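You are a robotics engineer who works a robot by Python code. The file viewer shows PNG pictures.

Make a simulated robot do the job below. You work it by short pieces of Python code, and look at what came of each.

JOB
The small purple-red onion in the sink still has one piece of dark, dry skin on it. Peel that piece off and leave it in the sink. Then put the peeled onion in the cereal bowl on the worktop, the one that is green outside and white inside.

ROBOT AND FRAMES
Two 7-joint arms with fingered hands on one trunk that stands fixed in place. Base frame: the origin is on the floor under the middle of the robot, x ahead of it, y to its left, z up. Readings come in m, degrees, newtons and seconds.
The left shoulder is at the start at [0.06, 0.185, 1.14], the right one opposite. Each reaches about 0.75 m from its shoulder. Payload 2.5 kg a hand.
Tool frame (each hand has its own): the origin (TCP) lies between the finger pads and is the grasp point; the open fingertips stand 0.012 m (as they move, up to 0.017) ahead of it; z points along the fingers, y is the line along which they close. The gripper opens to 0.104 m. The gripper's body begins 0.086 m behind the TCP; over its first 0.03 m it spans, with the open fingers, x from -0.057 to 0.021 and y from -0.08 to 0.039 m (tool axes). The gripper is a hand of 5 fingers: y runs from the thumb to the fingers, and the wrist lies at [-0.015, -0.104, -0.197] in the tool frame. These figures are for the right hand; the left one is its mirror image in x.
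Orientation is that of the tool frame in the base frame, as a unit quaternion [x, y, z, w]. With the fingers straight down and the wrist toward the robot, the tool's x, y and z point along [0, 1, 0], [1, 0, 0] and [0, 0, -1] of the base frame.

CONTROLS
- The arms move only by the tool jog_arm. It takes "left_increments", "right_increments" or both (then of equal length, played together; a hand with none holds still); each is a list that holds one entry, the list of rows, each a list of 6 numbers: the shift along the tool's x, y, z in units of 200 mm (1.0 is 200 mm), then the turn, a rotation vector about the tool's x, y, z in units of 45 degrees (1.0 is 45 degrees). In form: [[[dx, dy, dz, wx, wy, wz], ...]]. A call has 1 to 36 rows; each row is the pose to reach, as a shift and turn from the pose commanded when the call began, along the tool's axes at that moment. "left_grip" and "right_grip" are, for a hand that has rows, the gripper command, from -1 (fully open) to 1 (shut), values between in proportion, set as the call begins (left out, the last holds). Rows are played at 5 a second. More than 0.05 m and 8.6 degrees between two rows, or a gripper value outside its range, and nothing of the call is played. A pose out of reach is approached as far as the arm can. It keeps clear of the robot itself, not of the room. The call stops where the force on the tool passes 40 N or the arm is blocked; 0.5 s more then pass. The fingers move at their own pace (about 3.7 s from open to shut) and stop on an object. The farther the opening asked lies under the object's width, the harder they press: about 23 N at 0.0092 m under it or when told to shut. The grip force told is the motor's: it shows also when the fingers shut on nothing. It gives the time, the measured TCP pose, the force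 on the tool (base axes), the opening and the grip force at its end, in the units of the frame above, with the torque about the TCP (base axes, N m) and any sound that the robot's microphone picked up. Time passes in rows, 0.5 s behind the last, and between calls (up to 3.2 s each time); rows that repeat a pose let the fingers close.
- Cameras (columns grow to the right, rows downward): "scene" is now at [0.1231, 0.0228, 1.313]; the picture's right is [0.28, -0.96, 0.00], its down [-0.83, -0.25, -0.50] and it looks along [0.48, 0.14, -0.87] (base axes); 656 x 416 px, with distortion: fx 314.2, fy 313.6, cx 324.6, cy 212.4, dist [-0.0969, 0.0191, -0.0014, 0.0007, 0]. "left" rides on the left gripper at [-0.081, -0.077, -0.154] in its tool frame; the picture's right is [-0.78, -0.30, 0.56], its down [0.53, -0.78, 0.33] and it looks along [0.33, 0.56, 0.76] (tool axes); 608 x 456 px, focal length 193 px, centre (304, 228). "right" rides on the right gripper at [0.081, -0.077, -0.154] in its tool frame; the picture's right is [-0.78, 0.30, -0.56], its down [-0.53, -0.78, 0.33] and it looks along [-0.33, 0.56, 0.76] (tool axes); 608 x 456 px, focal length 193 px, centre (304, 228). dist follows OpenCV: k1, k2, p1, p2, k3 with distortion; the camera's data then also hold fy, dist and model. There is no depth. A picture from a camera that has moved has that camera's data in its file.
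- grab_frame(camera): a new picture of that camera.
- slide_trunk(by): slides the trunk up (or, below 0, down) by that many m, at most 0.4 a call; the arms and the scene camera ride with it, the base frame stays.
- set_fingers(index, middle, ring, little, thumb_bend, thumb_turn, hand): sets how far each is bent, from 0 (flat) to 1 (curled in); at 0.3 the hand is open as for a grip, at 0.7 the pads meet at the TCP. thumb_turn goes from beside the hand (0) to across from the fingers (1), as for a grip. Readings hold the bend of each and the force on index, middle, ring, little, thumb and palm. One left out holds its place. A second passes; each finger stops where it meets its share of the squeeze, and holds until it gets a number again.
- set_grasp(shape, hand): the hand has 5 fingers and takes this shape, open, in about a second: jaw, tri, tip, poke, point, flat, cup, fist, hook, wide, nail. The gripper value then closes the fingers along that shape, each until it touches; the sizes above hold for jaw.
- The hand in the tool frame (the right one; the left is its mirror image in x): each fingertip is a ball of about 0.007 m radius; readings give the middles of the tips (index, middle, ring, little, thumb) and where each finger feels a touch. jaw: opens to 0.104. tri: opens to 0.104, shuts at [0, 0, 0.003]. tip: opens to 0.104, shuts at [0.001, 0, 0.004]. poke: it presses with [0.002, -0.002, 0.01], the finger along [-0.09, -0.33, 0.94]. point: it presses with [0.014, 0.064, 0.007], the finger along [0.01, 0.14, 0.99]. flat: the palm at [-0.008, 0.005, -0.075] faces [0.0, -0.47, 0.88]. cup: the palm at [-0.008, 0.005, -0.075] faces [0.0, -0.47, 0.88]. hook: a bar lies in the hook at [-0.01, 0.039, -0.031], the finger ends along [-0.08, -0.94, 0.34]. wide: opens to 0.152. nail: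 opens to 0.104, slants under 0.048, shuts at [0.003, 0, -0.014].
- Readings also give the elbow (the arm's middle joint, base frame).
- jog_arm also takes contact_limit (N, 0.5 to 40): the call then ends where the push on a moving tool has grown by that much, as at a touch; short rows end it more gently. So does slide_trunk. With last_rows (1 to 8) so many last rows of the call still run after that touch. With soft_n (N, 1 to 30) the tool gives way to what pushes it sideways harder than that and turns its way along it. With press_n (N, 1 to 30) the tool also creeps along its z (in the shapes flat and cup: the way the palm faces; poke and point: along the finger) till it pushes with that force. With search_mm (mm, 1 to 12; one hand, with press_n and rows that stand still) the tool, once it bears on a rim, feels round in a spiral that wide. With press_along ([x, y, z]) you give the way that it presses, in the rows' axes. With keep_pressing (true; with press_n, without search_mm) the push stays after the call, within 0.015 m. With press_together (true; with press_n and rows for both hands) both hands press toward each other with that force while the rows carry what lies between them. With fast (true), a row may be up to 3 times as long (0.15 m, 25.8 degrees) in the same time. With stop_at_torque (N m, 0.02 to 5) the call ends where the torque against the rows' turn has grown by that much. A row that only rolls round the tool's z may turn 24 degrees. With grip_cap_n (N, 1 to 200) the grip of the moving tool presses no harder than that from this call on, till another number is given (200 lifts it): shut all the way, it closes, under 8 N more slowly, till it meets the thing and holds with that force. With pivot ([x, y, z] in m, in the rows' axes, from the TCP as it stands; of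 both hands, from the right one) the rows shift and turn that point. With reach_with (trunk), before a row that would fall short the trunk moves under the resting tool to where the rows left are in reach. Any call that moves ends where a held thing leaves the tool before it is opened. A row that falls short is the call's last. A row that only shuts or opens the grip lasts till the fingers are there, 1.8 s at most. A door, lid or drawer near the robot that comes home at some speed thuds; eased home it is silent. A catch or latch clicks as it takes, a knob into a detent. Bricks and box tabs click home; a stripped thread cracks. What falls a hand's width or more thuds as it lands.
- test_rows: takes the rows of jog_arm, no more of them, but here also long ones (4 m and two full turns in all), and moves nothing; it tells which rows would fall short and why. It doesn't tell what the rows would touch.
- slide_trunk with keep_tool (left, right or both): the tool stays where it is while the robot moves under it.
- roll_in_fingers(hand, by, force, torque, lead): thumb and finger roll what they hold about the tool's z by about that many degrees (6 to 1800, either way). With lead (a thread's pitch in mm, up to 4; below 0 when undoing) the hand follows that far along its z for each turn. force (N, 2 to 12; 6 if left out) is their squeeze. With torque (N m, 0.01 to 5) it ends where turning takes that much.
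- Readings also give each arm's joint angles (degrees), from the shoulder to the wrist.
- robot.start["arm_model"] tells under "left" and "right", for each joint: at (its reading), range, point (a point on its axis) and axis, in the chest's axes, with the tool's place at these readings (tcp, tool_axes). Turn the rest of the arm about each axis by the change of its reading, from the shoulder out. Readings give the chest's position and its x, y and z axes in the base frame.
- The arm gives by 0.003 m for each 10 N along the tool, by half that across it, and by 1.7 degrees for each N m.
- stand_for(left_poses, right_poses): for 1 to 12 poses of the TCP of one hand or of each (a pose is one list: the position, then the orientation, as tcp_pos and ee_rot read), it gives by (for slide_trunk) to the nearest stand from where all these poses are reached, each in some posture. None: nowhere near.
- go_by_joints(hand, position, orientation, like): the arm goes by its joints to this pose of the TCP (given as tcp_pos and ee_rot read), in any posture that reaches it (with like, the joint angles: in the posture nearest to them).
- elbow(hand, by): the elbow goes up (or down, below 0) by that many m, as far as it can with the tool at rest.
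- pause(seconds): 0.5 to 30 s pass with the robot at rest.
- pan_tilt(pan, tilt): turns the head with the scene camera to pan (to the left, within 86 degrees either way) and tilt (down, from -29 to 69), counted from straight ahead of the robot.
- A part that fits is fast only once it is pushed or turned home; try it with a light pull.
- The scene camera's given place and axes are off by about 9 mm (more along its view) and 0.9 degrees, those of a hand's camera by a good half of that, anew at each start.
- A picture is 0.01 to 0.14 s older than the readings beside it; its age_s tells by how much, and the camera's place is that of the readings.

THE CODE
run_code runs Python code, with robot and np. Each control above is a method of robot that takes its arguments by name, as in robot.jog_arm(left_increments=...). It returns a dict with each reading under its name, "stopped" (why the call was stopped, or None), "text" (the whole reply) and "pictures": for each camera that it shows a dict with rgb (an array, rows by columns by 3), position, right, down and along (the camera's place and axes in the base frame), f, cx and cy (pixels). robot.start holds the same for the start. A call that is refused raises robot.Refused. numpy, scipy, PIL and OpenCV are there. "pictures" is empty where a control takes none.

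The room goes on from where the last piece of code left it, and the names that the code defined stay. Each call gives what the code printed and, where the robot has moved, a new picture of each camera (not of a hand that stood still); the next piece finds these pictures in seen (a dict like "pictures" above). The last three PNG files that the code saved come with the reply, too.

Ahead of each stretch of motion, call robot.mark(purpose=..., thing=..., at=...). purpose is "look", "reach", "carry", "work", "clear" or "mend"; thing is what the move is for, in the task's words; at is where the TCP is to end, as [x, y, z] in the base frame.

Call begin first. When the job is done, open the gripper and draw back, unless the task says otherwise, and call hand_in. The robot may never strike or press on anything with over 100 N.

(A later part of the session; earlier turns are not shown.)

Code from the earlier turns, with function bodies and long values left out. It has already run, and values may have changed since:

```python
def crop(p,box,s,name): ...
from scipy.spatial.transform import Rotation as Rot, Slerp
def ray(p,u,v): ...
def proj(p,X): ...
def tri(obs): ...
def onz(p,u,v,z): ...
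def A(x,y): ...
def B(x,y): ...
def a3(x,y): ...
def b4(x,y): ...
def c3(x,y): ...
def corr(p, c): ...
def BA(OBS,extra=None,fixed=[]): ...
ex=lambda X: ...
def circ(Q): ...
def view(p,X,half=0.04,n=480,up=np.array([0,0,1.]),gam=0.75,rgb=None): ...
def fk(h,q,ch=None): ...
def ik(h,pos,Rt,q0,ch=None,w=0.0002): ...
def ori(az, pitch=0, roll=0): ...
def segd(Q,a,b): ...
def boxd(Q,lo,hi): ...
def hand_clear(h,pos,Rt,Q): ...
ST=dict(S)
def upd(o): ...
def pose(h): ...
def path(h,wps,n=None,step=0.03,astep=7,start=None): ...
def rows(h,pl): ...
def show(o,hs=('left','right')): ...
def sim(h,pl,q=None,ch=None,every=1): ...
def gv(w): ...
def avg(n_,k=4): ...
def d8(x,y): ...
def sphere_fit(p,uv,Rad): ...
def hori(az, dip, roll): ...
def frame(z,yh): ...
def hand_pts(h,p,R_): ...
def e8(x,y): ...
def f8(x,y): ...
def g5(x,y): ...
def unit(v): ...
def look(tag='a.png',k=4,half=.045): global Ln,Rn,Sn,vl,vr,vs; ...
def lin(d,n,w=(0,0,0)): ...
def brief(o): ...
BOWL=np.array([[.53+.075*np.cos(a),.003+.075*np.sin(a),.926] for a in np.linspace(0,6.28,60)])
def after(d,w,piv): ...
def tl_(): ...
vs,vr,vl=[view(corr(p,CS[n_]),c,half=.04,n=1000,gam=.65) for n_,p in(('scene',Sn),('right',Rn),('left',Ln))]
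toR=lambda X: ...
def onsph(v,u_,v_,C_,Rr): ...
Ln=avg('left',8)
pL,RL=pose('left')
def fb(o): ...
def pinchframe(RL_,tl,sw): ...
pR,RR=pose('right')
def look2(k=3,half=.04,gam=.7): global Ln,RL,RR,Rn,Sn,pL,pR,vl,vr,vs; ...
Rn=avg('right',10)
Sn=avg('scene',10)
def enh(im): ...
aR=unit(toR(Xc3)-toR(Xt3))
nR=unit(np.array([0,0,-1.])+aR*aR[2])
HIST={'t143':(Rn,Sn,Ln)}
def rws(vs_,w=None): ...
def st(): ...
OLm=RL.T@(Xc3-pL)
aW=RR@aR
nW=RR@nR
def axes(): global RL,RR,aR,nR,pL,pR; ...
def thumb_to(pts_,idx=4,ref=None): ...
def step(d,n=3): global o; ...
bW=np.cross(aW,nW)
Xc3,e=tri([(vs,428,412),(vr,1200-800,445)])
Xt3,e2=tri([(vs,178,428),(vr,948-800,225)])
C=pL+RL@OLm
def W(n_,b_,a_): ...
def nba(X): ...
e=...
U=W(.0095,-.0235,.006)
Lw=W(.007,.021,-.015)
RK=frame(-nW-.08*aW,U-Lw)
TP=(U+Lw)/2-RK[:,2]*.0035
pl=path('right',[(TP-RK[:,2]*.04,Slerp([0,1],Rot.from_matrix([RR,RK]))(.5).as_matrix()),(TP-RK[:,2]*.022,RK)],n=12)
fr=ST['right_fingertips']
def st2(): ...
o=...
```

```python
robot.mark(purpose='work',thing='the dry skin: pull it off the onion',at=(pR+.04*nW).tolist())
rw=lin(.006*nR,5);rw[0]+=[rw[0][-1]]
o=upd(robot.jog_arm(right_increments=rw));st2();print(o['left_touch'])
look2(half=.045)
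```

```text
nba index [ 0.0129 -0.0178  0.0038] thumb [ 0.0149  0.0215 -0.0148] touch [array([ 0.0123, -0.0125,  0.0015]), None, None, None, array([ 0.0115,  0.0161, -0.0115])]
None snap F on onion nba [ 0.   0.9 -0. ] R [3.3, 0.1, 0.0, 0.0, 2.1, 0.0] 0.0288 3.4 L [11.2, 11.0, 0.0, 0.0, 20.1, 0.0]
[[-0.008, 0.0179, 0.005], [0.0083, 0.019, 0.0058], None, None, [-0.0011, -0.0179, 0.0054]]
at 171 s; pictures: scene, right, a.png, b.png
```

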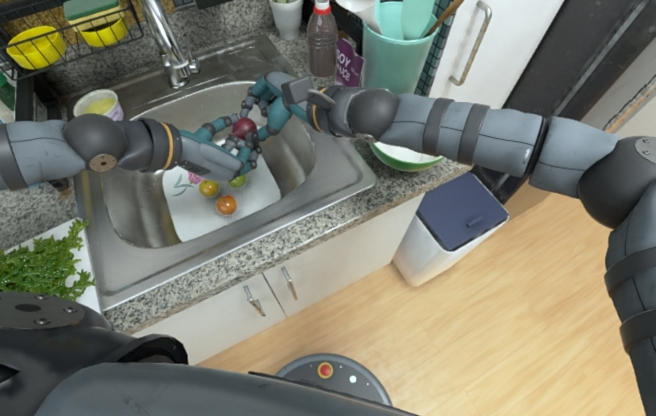

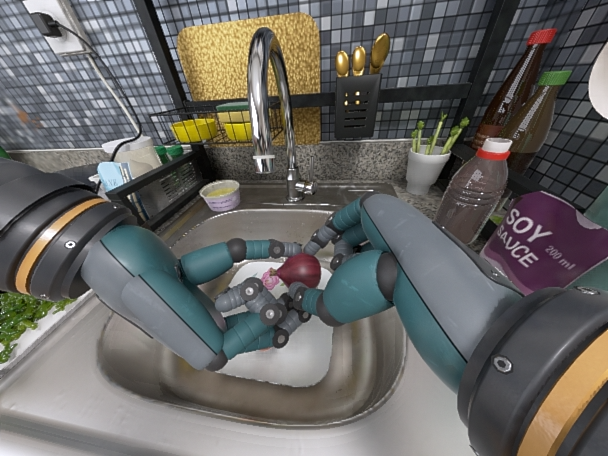

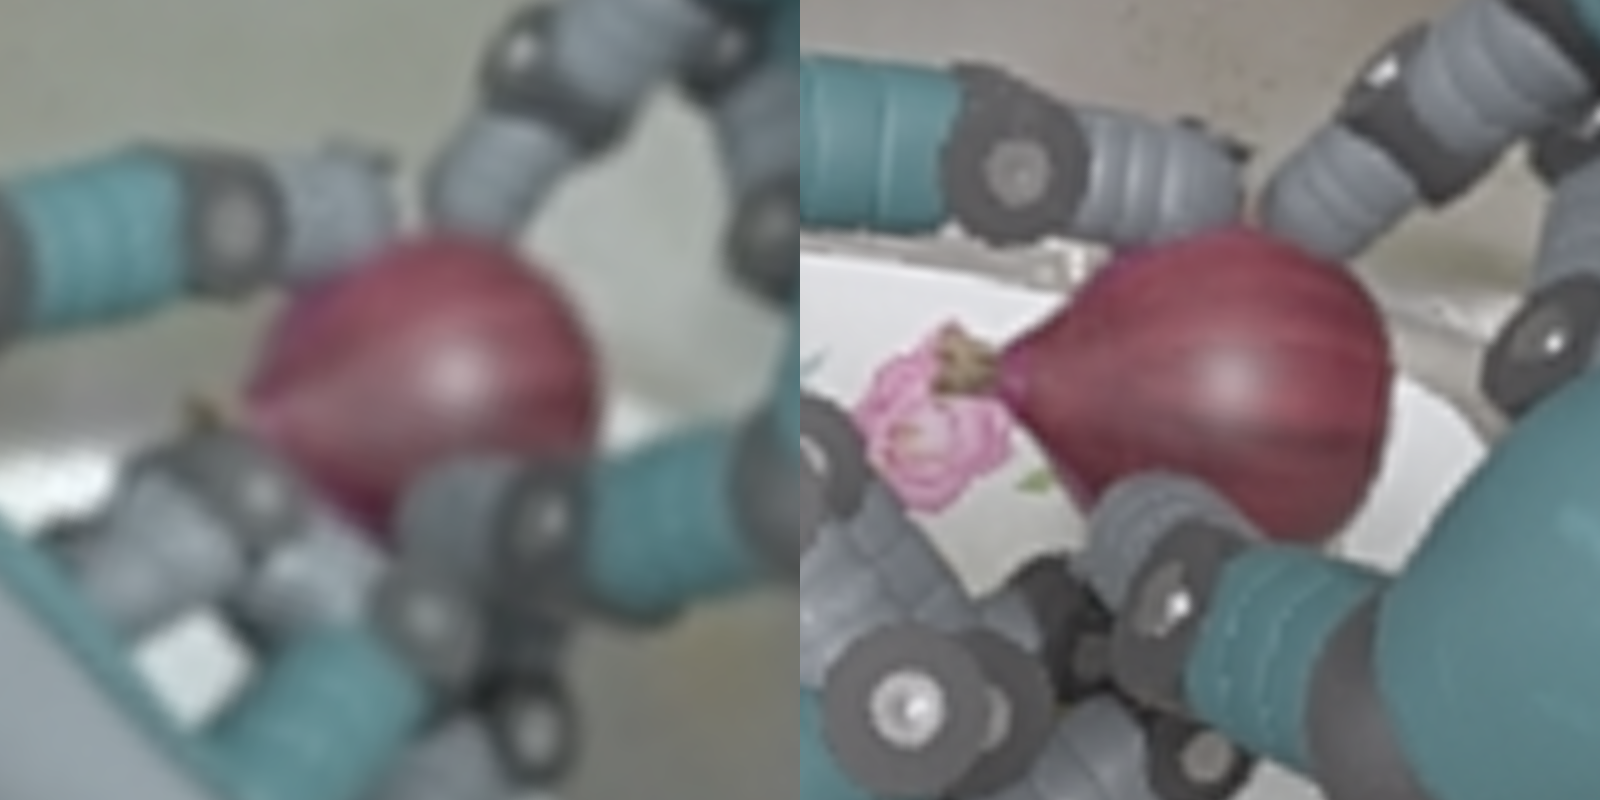

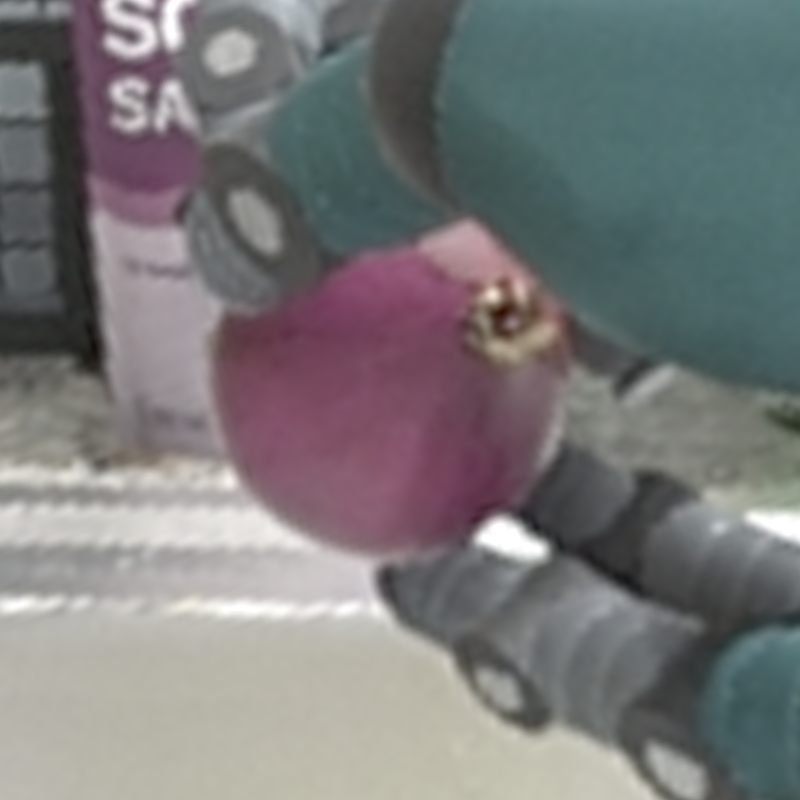

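```python
HIST['t171']=(Rn,Sn,Ln)
rw=lin(.008*nR,4)
o=upd(robot.jog_arm(right_increments=rw));st2();print(o['left_touch'])
look2(half=.045)
```

```text
nba index [ 0.022  -0.0125  0.0005] thumb [ 0.0233  0.0162 -0.0121] touch [array([ 0.0169, -0.0081,  0.0005]), None, None, None, None]
None pop F on onion nba [-0.7 -0.1  0.2] R [0.4, 0.0, 0.0, 0.1, 0.2, 0.0] 0.0223 3.6 L [11.6, 9.8, 0.0, 0.1, 19.7, 0.0]
[[-0.0077, 0.0176, 0.005], [0.0067, 0.0186, 0.0062], None, None, [-0.0018, -0.0179, 0.0044]]
at 172 s; pictures: scene, right, a.png, b.png
```

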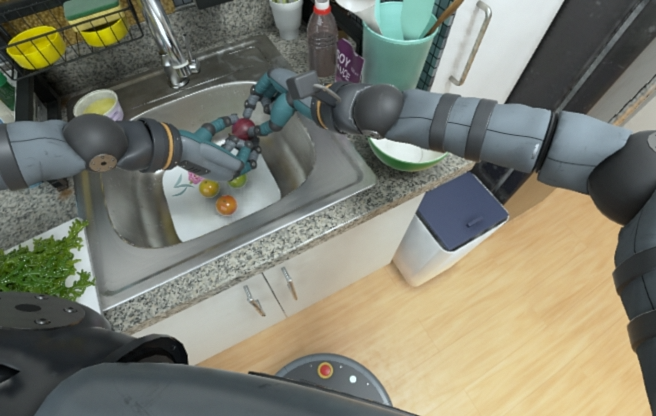

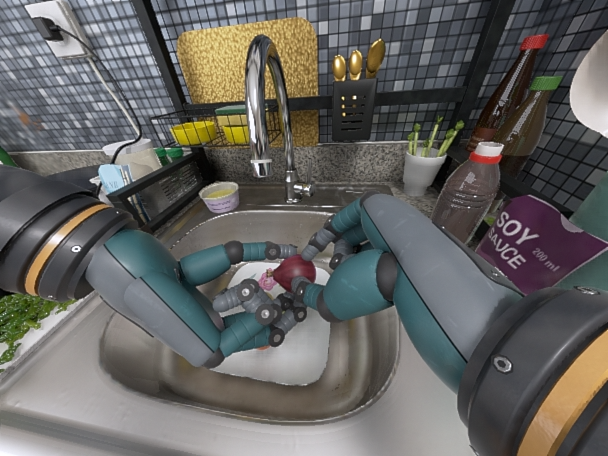

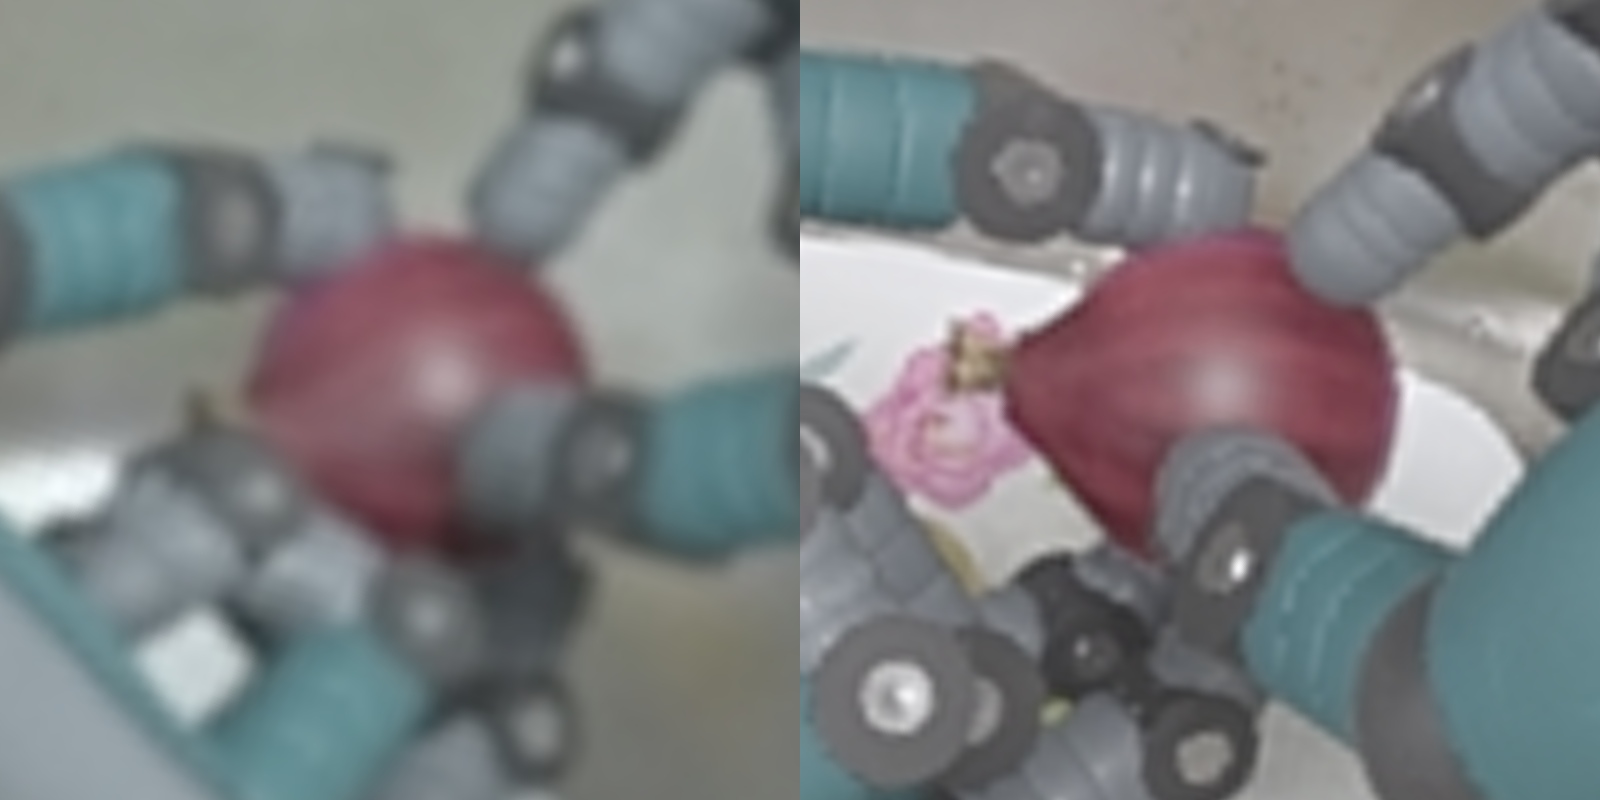

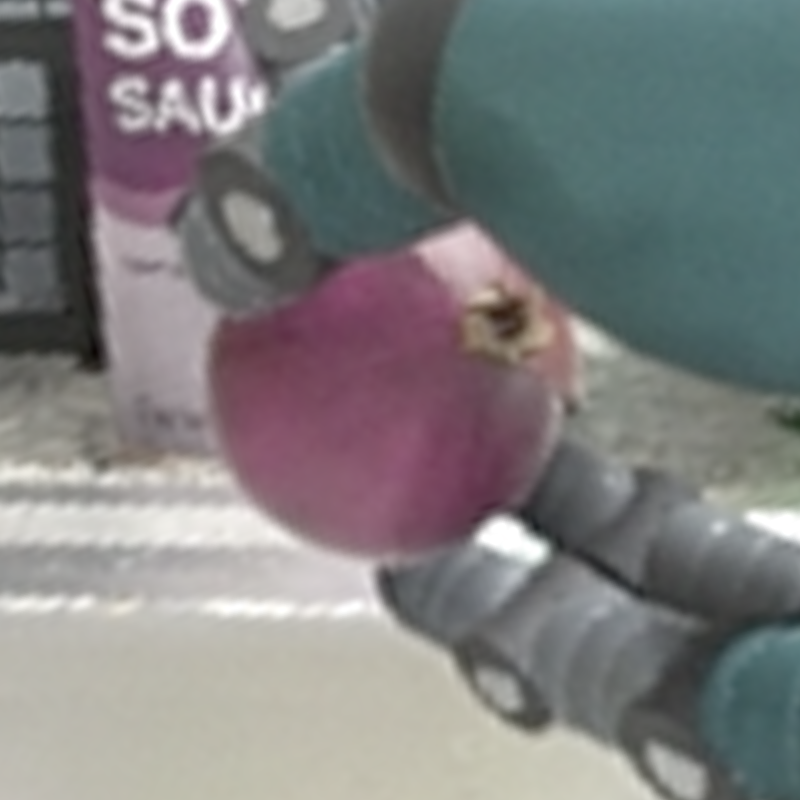

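```python
import inspect
print(nW,aW,bW,C)
print(pose('right'), pose('left'))
look2(4,0.045)
print(o.keys())
print(o['text'][:3000])
```

```text
[ 0.1747 -0.6765  0.7155] [ 0.8561 -0.2546 -0.4498] [-0.4864 -0.6911 -0.5346] [0.4381 0.2665 0.9376]
(array([0.4395, 0.2509, 0.9574]), array([[-0.5554,  0.7971, -0.2372],
       [ 0.4755,  0.5383,  0.6958],
       [ 0.6823,  0.2736, -0.678 ]])) (array([0.4302, 0.2669, 0.9371]), array([[ 0.0231, -0.2325,  0.9723],
       [-0.8361, -0.5377, -0.1087],
       [ 0.5481, -0.8104, -0.2068]]))
dict_keys(['stopped', 'text', 'time', 'left_tcp_pos', 'left_ee_rot', 'left_contact_force', 'left_torque', 'left_grip_width', 'left_grasp_force', 'left_shape', 'left_bend', 'left_finger forces', 'left_fingertips', 'left_touch', 'left_joint angles', 'left_elbow', 'right_tcp_pos', 'right_ee_rot', 'right_contact_force', 'right_torque', 'right_grip_width', 'right_grasp_force', 'right_shape', 'right_bend', 'right_finger forces', 'right_fingertips', 'right_touch', 'right_joint angles', 'right_elbow', "right joints allow a turn about the tool's z of", 'trunk travel left (down, up)', 'chest position', 'chest axes', 'head pan, tilt', 'heard', 'pictures'])
time: 172.5
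left_tcp_pos: [0.4302, 0.2669, 0.9371]
left_ee_rot: [0.665, -0.402, 0.572, -0.264]
left_contact_force: [-0.1, -0.2, -0.3]
left_torque: [0.02, -0.03, -0.01]
left_grip_width: 0.0159
left_grasp_force: 12.3
left_shape: tri
left_bend: [0.57, 0.56, 1.0, 1.0, 0.64, 1.0]
left_finger forces: [11.6, 9.8, 0.0, 0.1, 19.7, 0.0]
left_fingertips: [[-0.0101, 0.0224, 0.0063], [0.0088, 0.0239, 0.0067], [0.0243, -0.006, -0.0648], [0.037, -0.0063, -0.0703], [-0.003, -0.022, 0.0053]]
left_touch: [[-0.0077, 0.0176, 0.005], [0.0067, 0.0186, 0.0062], -, -, [-0.0018, -0.0179, 0.0044]]
left_joint angles: [23.4, 99.6, -46.5, 130.4, 72.3, -18.0, -122.4]
left_elbow: [0.0609, 0.4536, 1.1752]
right_tcp_pos: [0.4395, 0.2509, 0.9574]
right_ee_rot: [0.382, 0.832, 0.291, -0.276]
right_contact_force: [-0.2, -1.1, 0.7]
right_torque: [-0.02, 0.04, 0.02]
right_grip_width: 0.0223
right_grasp_force: 3.6
right_shape: tip
right_bend: [0.66, 0.98, 1.0, 1.0, 0.6, 1.0]
right_finger forces: [0.4, 0.0, 0.0, 0.1, 0.2, 0.0]
right_fingertips: [[0.0011, 0.0128, 0.0027], [-0.0084, -0.0046, -0.0549], [-0.0251, -0.0044, -0.0619], [-0.0359, -0.0068, -0.0682], [0.0004, -0.0186, 0.0023]]
right_touch: [[-0.0012, 0.009, 0.0078], -, -, -, -]
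right_joint angles: [86.0, 4.5, -103.5, 80.0, -120.3, 8.9, -102.7]
right_elbow: [0.3288, -0.1886, 1.1173]
right joints allow a turn about the tool's z of: [90.0, -60.0]
trunk travel left (down, up): [-0.696, 0.154]
chest position: [0.0028, 0.0026, 1.1416]
chest axes: [[1.0, 0.0, -0.0033], [0.0, 1.0, -0.0022], [0.0033, 0.0022, 1.0]]
head pan, tilt: [16.6, 60.0]
heard: pop
at 172 s; pictures: a.png, b.png
```

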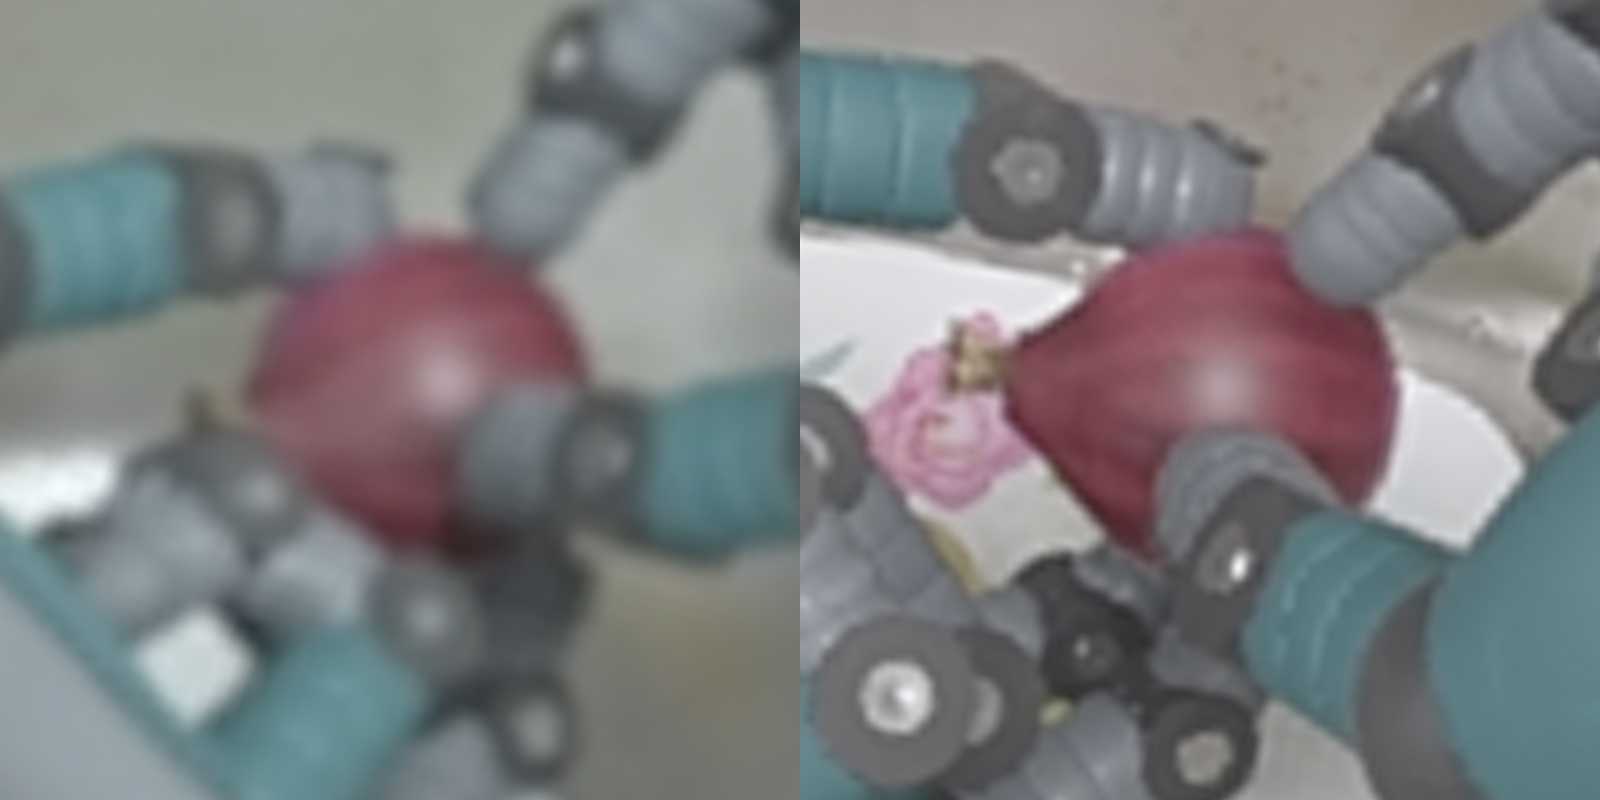

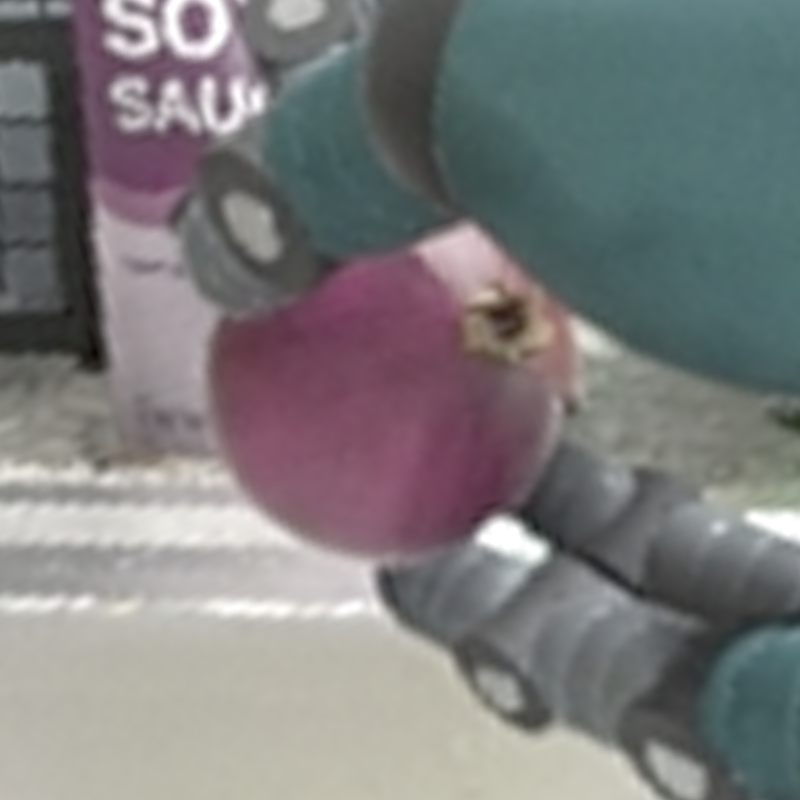

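```python
iT=W(0.0177,-0.0159,0.0016);tT=W(0.013,0.0266,-0.0074)
yy=unit(iT-tT);zz=unit(-nW-yy*(-nW@yy));Rp=np.c_[np.cross(yy,zz),yy,zz]
Pp=(iT+tT)/2-Rp@np.array([0.0008,0,0.0025])
print(Pp,nba(Pp),np.degrees(Rot.from_matrix(RR.T@Rp).as_rotvec()))
pl=path('right',[(pR+0.4*(Pp-pR)+0.003*nW,Rot.from_matrix([RR,Rp]).mean().as_matrix()),(Pp,Rp)],n=6)
rw=rows('right',pl+[pl[-1]]*2)
print(robot.test_rows(right_increments=rw)['text'])
robot.mark(purpose='reach',thing='dry skin on the onion',at=list(map(float,Pp)))
o=upd(robot.jog_arm(right_increments=rw,right_grip=float(gv(0.042)),grip_cap_n=8))
st2();print(o['left_mean force'],o['right_mean force'],o['right_fingertips'])
F0=(np.array(o['left_mean force'])-np.array(o['right_mean force']))/2
look2(3,0.045)
```

```text
[0.4366 0.251  0.9483] [ 0.0178  0.0058 -0.0022] [ -7.3522  -3.4473 -13.2971]
every row is in reach
right fingertips at the last pose, as now bent (base frame): [[0.444, 0.261, 0.953], [0.446, 0.205, 0.978], [0.458, 0.193, 0.973], [0.466, 0.183, 0.97], [0.424, 0.243, 0.938]]
nba index [ 0.017  -0.0211  0.0027] thumb [ 0.0121  0.0336 -0.0086] touch [None, None, None, None, array([ 0.0038,  0.0356, -0.0038])]
None None F on onion nba [-0.1  0.2 -0. ] R [0.1, 0.0, 0.1, 0.1, 0.0, 0.1] 0.0419 0.1 L [10.3, 8.2, 0.0, 0.0, 16.8, 0.0]
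[-0.15, -0.12, -0.29] [0.08, -0.1, 0.07] [[0.0002, 0.027, 0.0035], [-0.0078, -0.0042, -0.047], [-0.0244, -0.0074, -0.0554], [-0.0363, -0.0083, -0.0616], [0.0001, -0.029, 0.0024]]
at 174 s; pictures: scene, right, a.png, b.png
```

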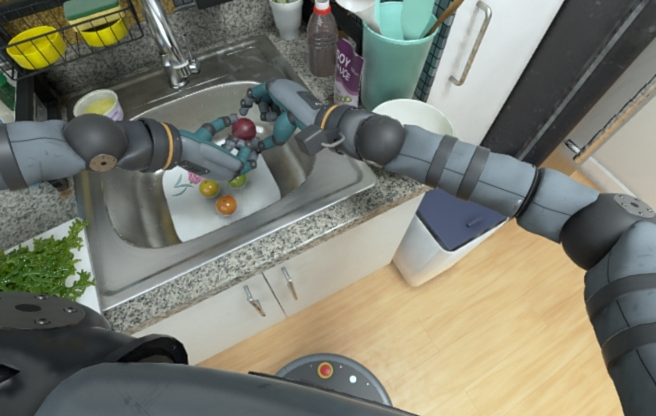

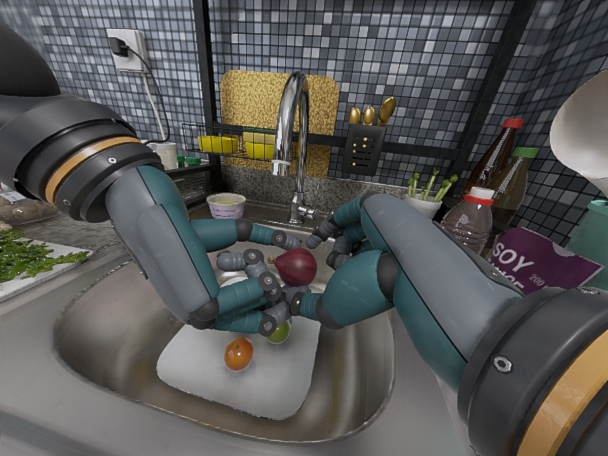

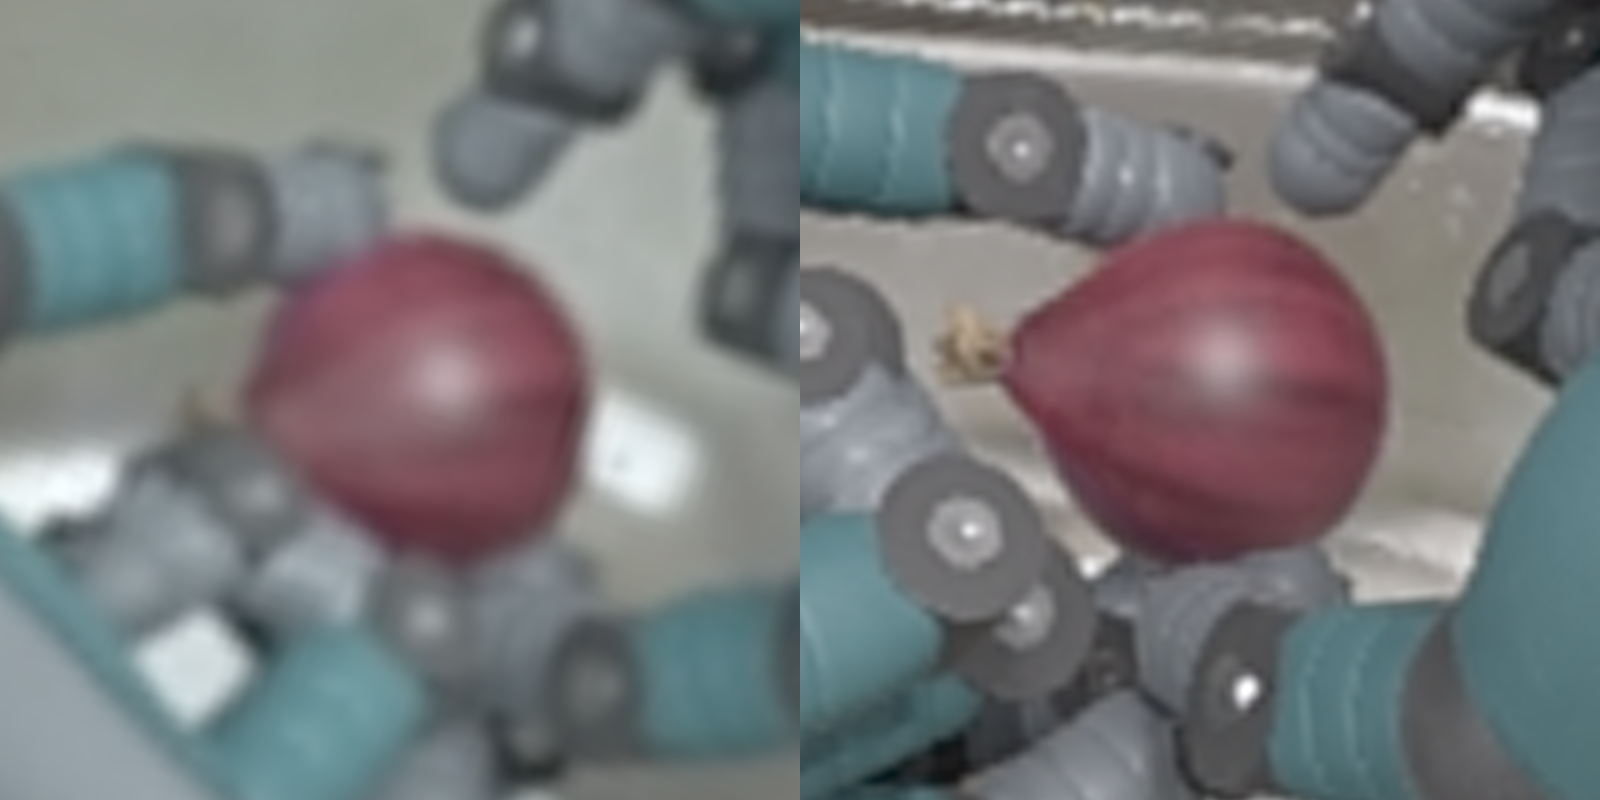

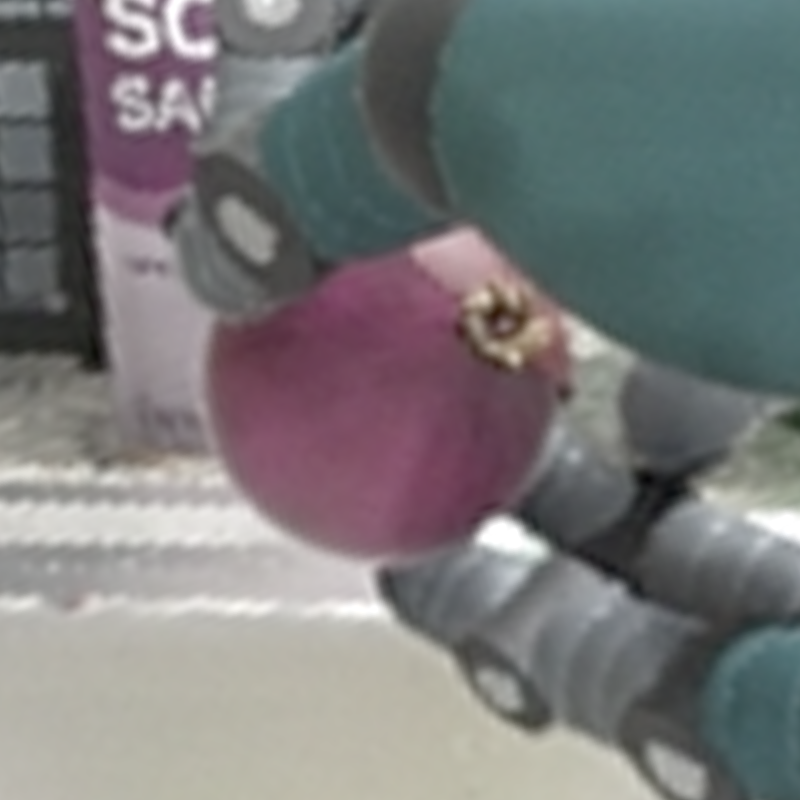

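```python
robot.mark(purpose='work',thing='dry skin on the onion',at=list(map(float,pR-0.012*aW)))
o=upd(robot.jog_arm(right_increments=rws([[0,0,0]]*6),right_grip=1,grip_cap_n=5))
st2();print(o['left_mean force'],o['right_mean force'],o['right_fingertips'])
look2(3,0.045)
```

```text
nba index [ 0.0162 -0.0162  0.0022] thumb [ 0.0128  0.0244 -0.0063] touch [array([ 0.013 , -0.0128,  0.0017]), None, None, None, array([ 0.0102,  0.0187, -0.0051])]
None None F on onion nba [-1.2  0.8 -0.1] R [4.0, 0.0, 0.0, 0.0, 2.9, 0.0] 0.029 5.1 L [12.0, 9.7, 0.0, 0.1, 18.2, 0.0]
[-0.64, 0.31, -1.48] [0.69, -0.18, 1.04] [[-0.0001, 0.0218, 0.0044], [-0.0082, -0.0038, -0.056], [-0.0242, -0.0056, -0.0631], [-0.0378, -0.0059, -0.069], [0.0, -0.0198, 0.0033]]
at 177 s; pictures: scene, right, a.png, b.png
```

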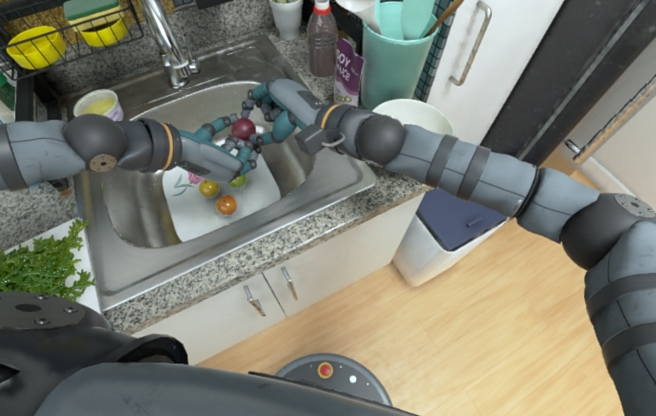

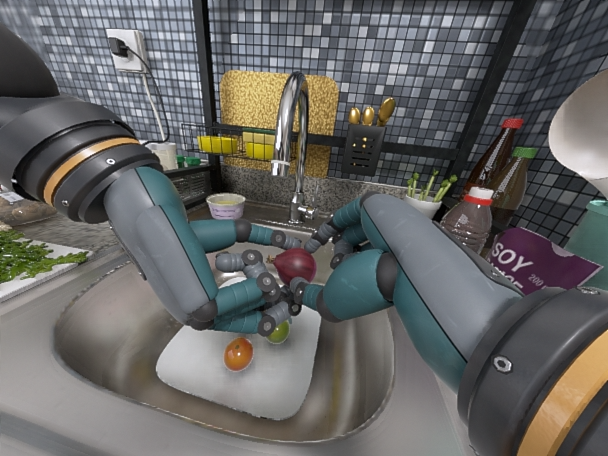

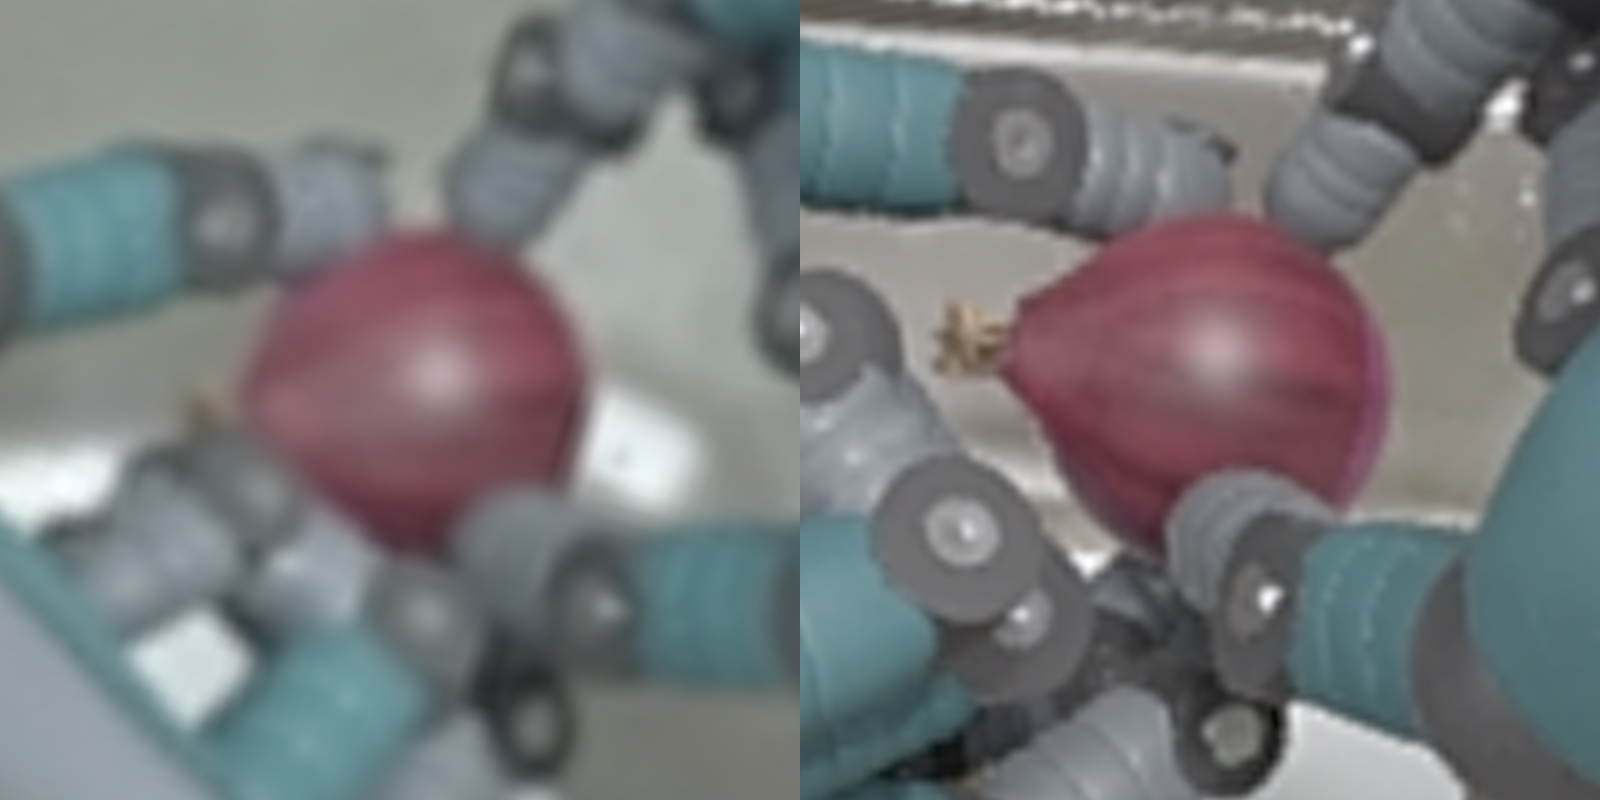

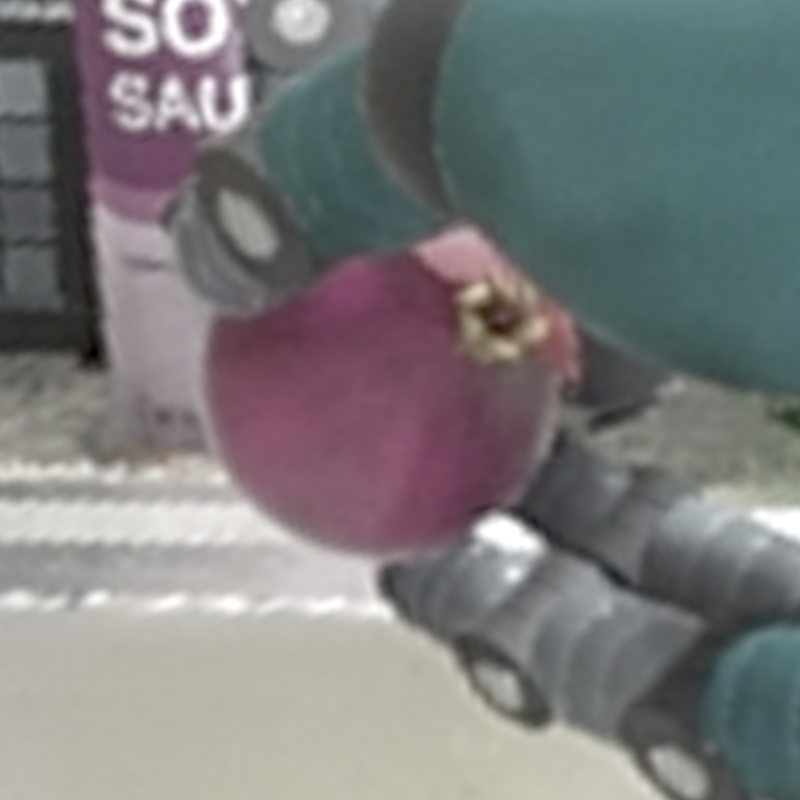

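```python
def mv(dn,db,da,n=3,**kw):
    global o
    axes();d=RR.T@(dn*nW+db*bW+da*aW)
    o=upd(robot.jog_arm(right_increments=rws([d*(i+1)/n for i in range(n)]+[d,d]),**kw));st2()
mv(0.0007,0,-0.004)
look2(3,0.045)
```

```text
nba index [ 0.0171 -0.0161  0.0003] thumb [ 0.0141  0.024  -0.0079] touch [array([ 0.0138, -0.0129,  0.0005]), None, None, None, array([ 0.0111,  0.0182, -0.0068])]
None None F on onion nba [-1.7  1.3 -2.1] R [4.2, 0.0, 0.0, 0.1, 2.6, 0.0] 0.0291 5.1 L [11.8, 9.7, 0.0, 0.0, 18.7, 0.1]
at 178 s; pictures: scene, a.png, b.png
```

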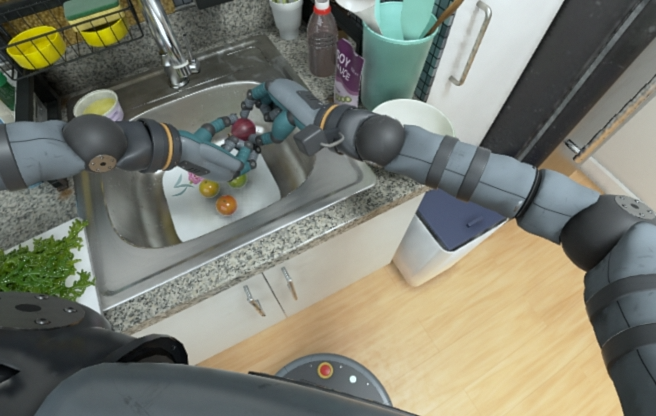

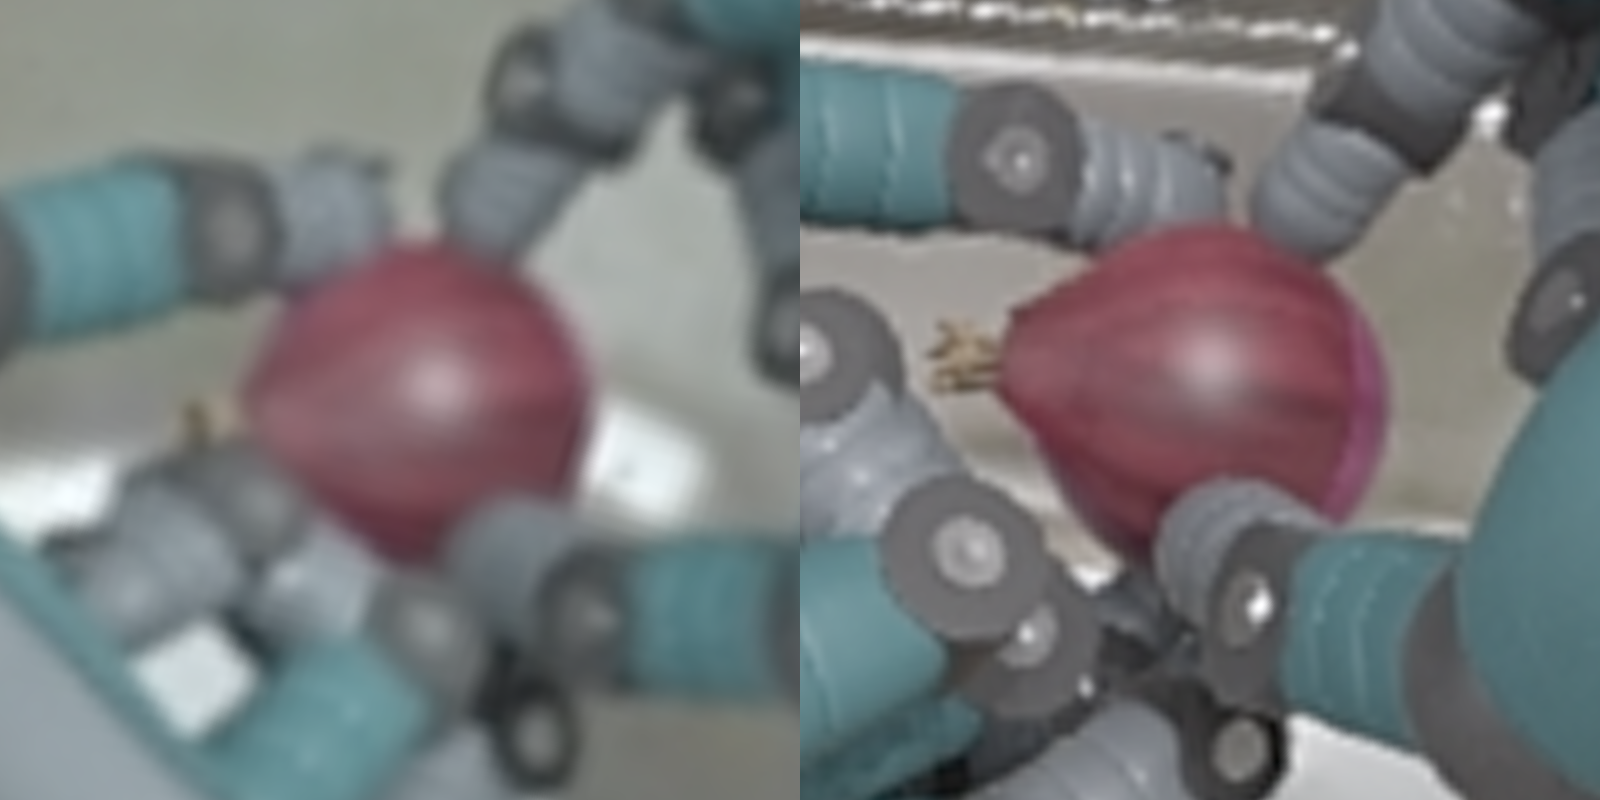

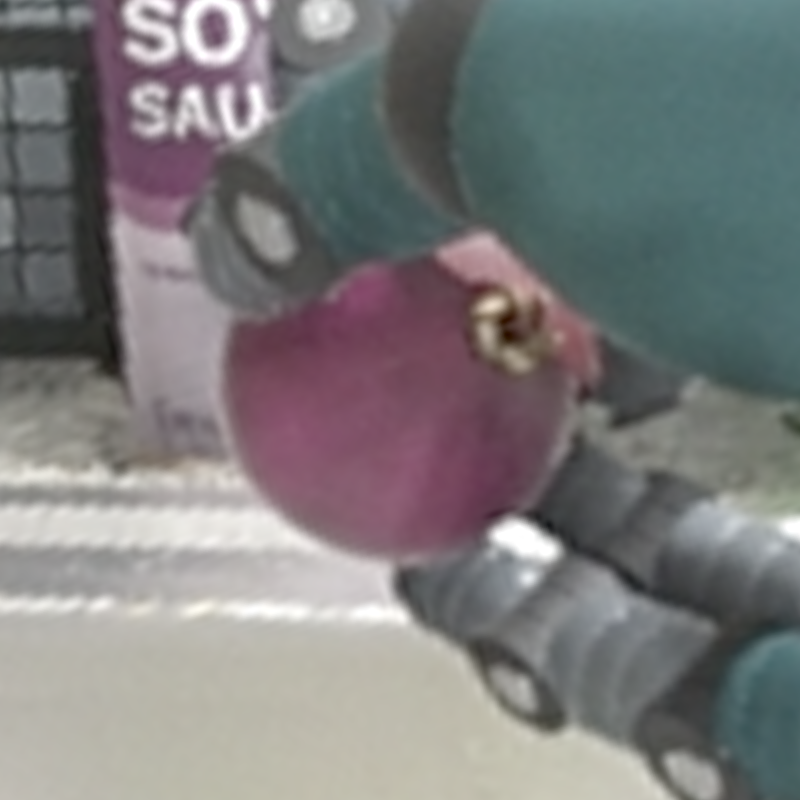

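```python
mv(0.0012,-0.001,-0.004)
look2(3,0.045)
```

```text
nba index [ 0.0191 -0.0158 -0.0061] thumb [ 0.0178  0.0191 -0.013 ] touch [array([ 0.0156, -0.012 , -0.0045]), None, None, None, array([ 0.012 ,  0.0141, -0.0114])]
None None F on onion nba [-2.8  1.1 -0.3] R [3.6, 0.0, 0.0, 0.1, 2.0, 0.0] 0.0259 4.5 L [12.1, 9.8, 0.0, 0.0, 18.2, 0.0]
at 179 s; pictures: scene, right, a.png, b.png
```

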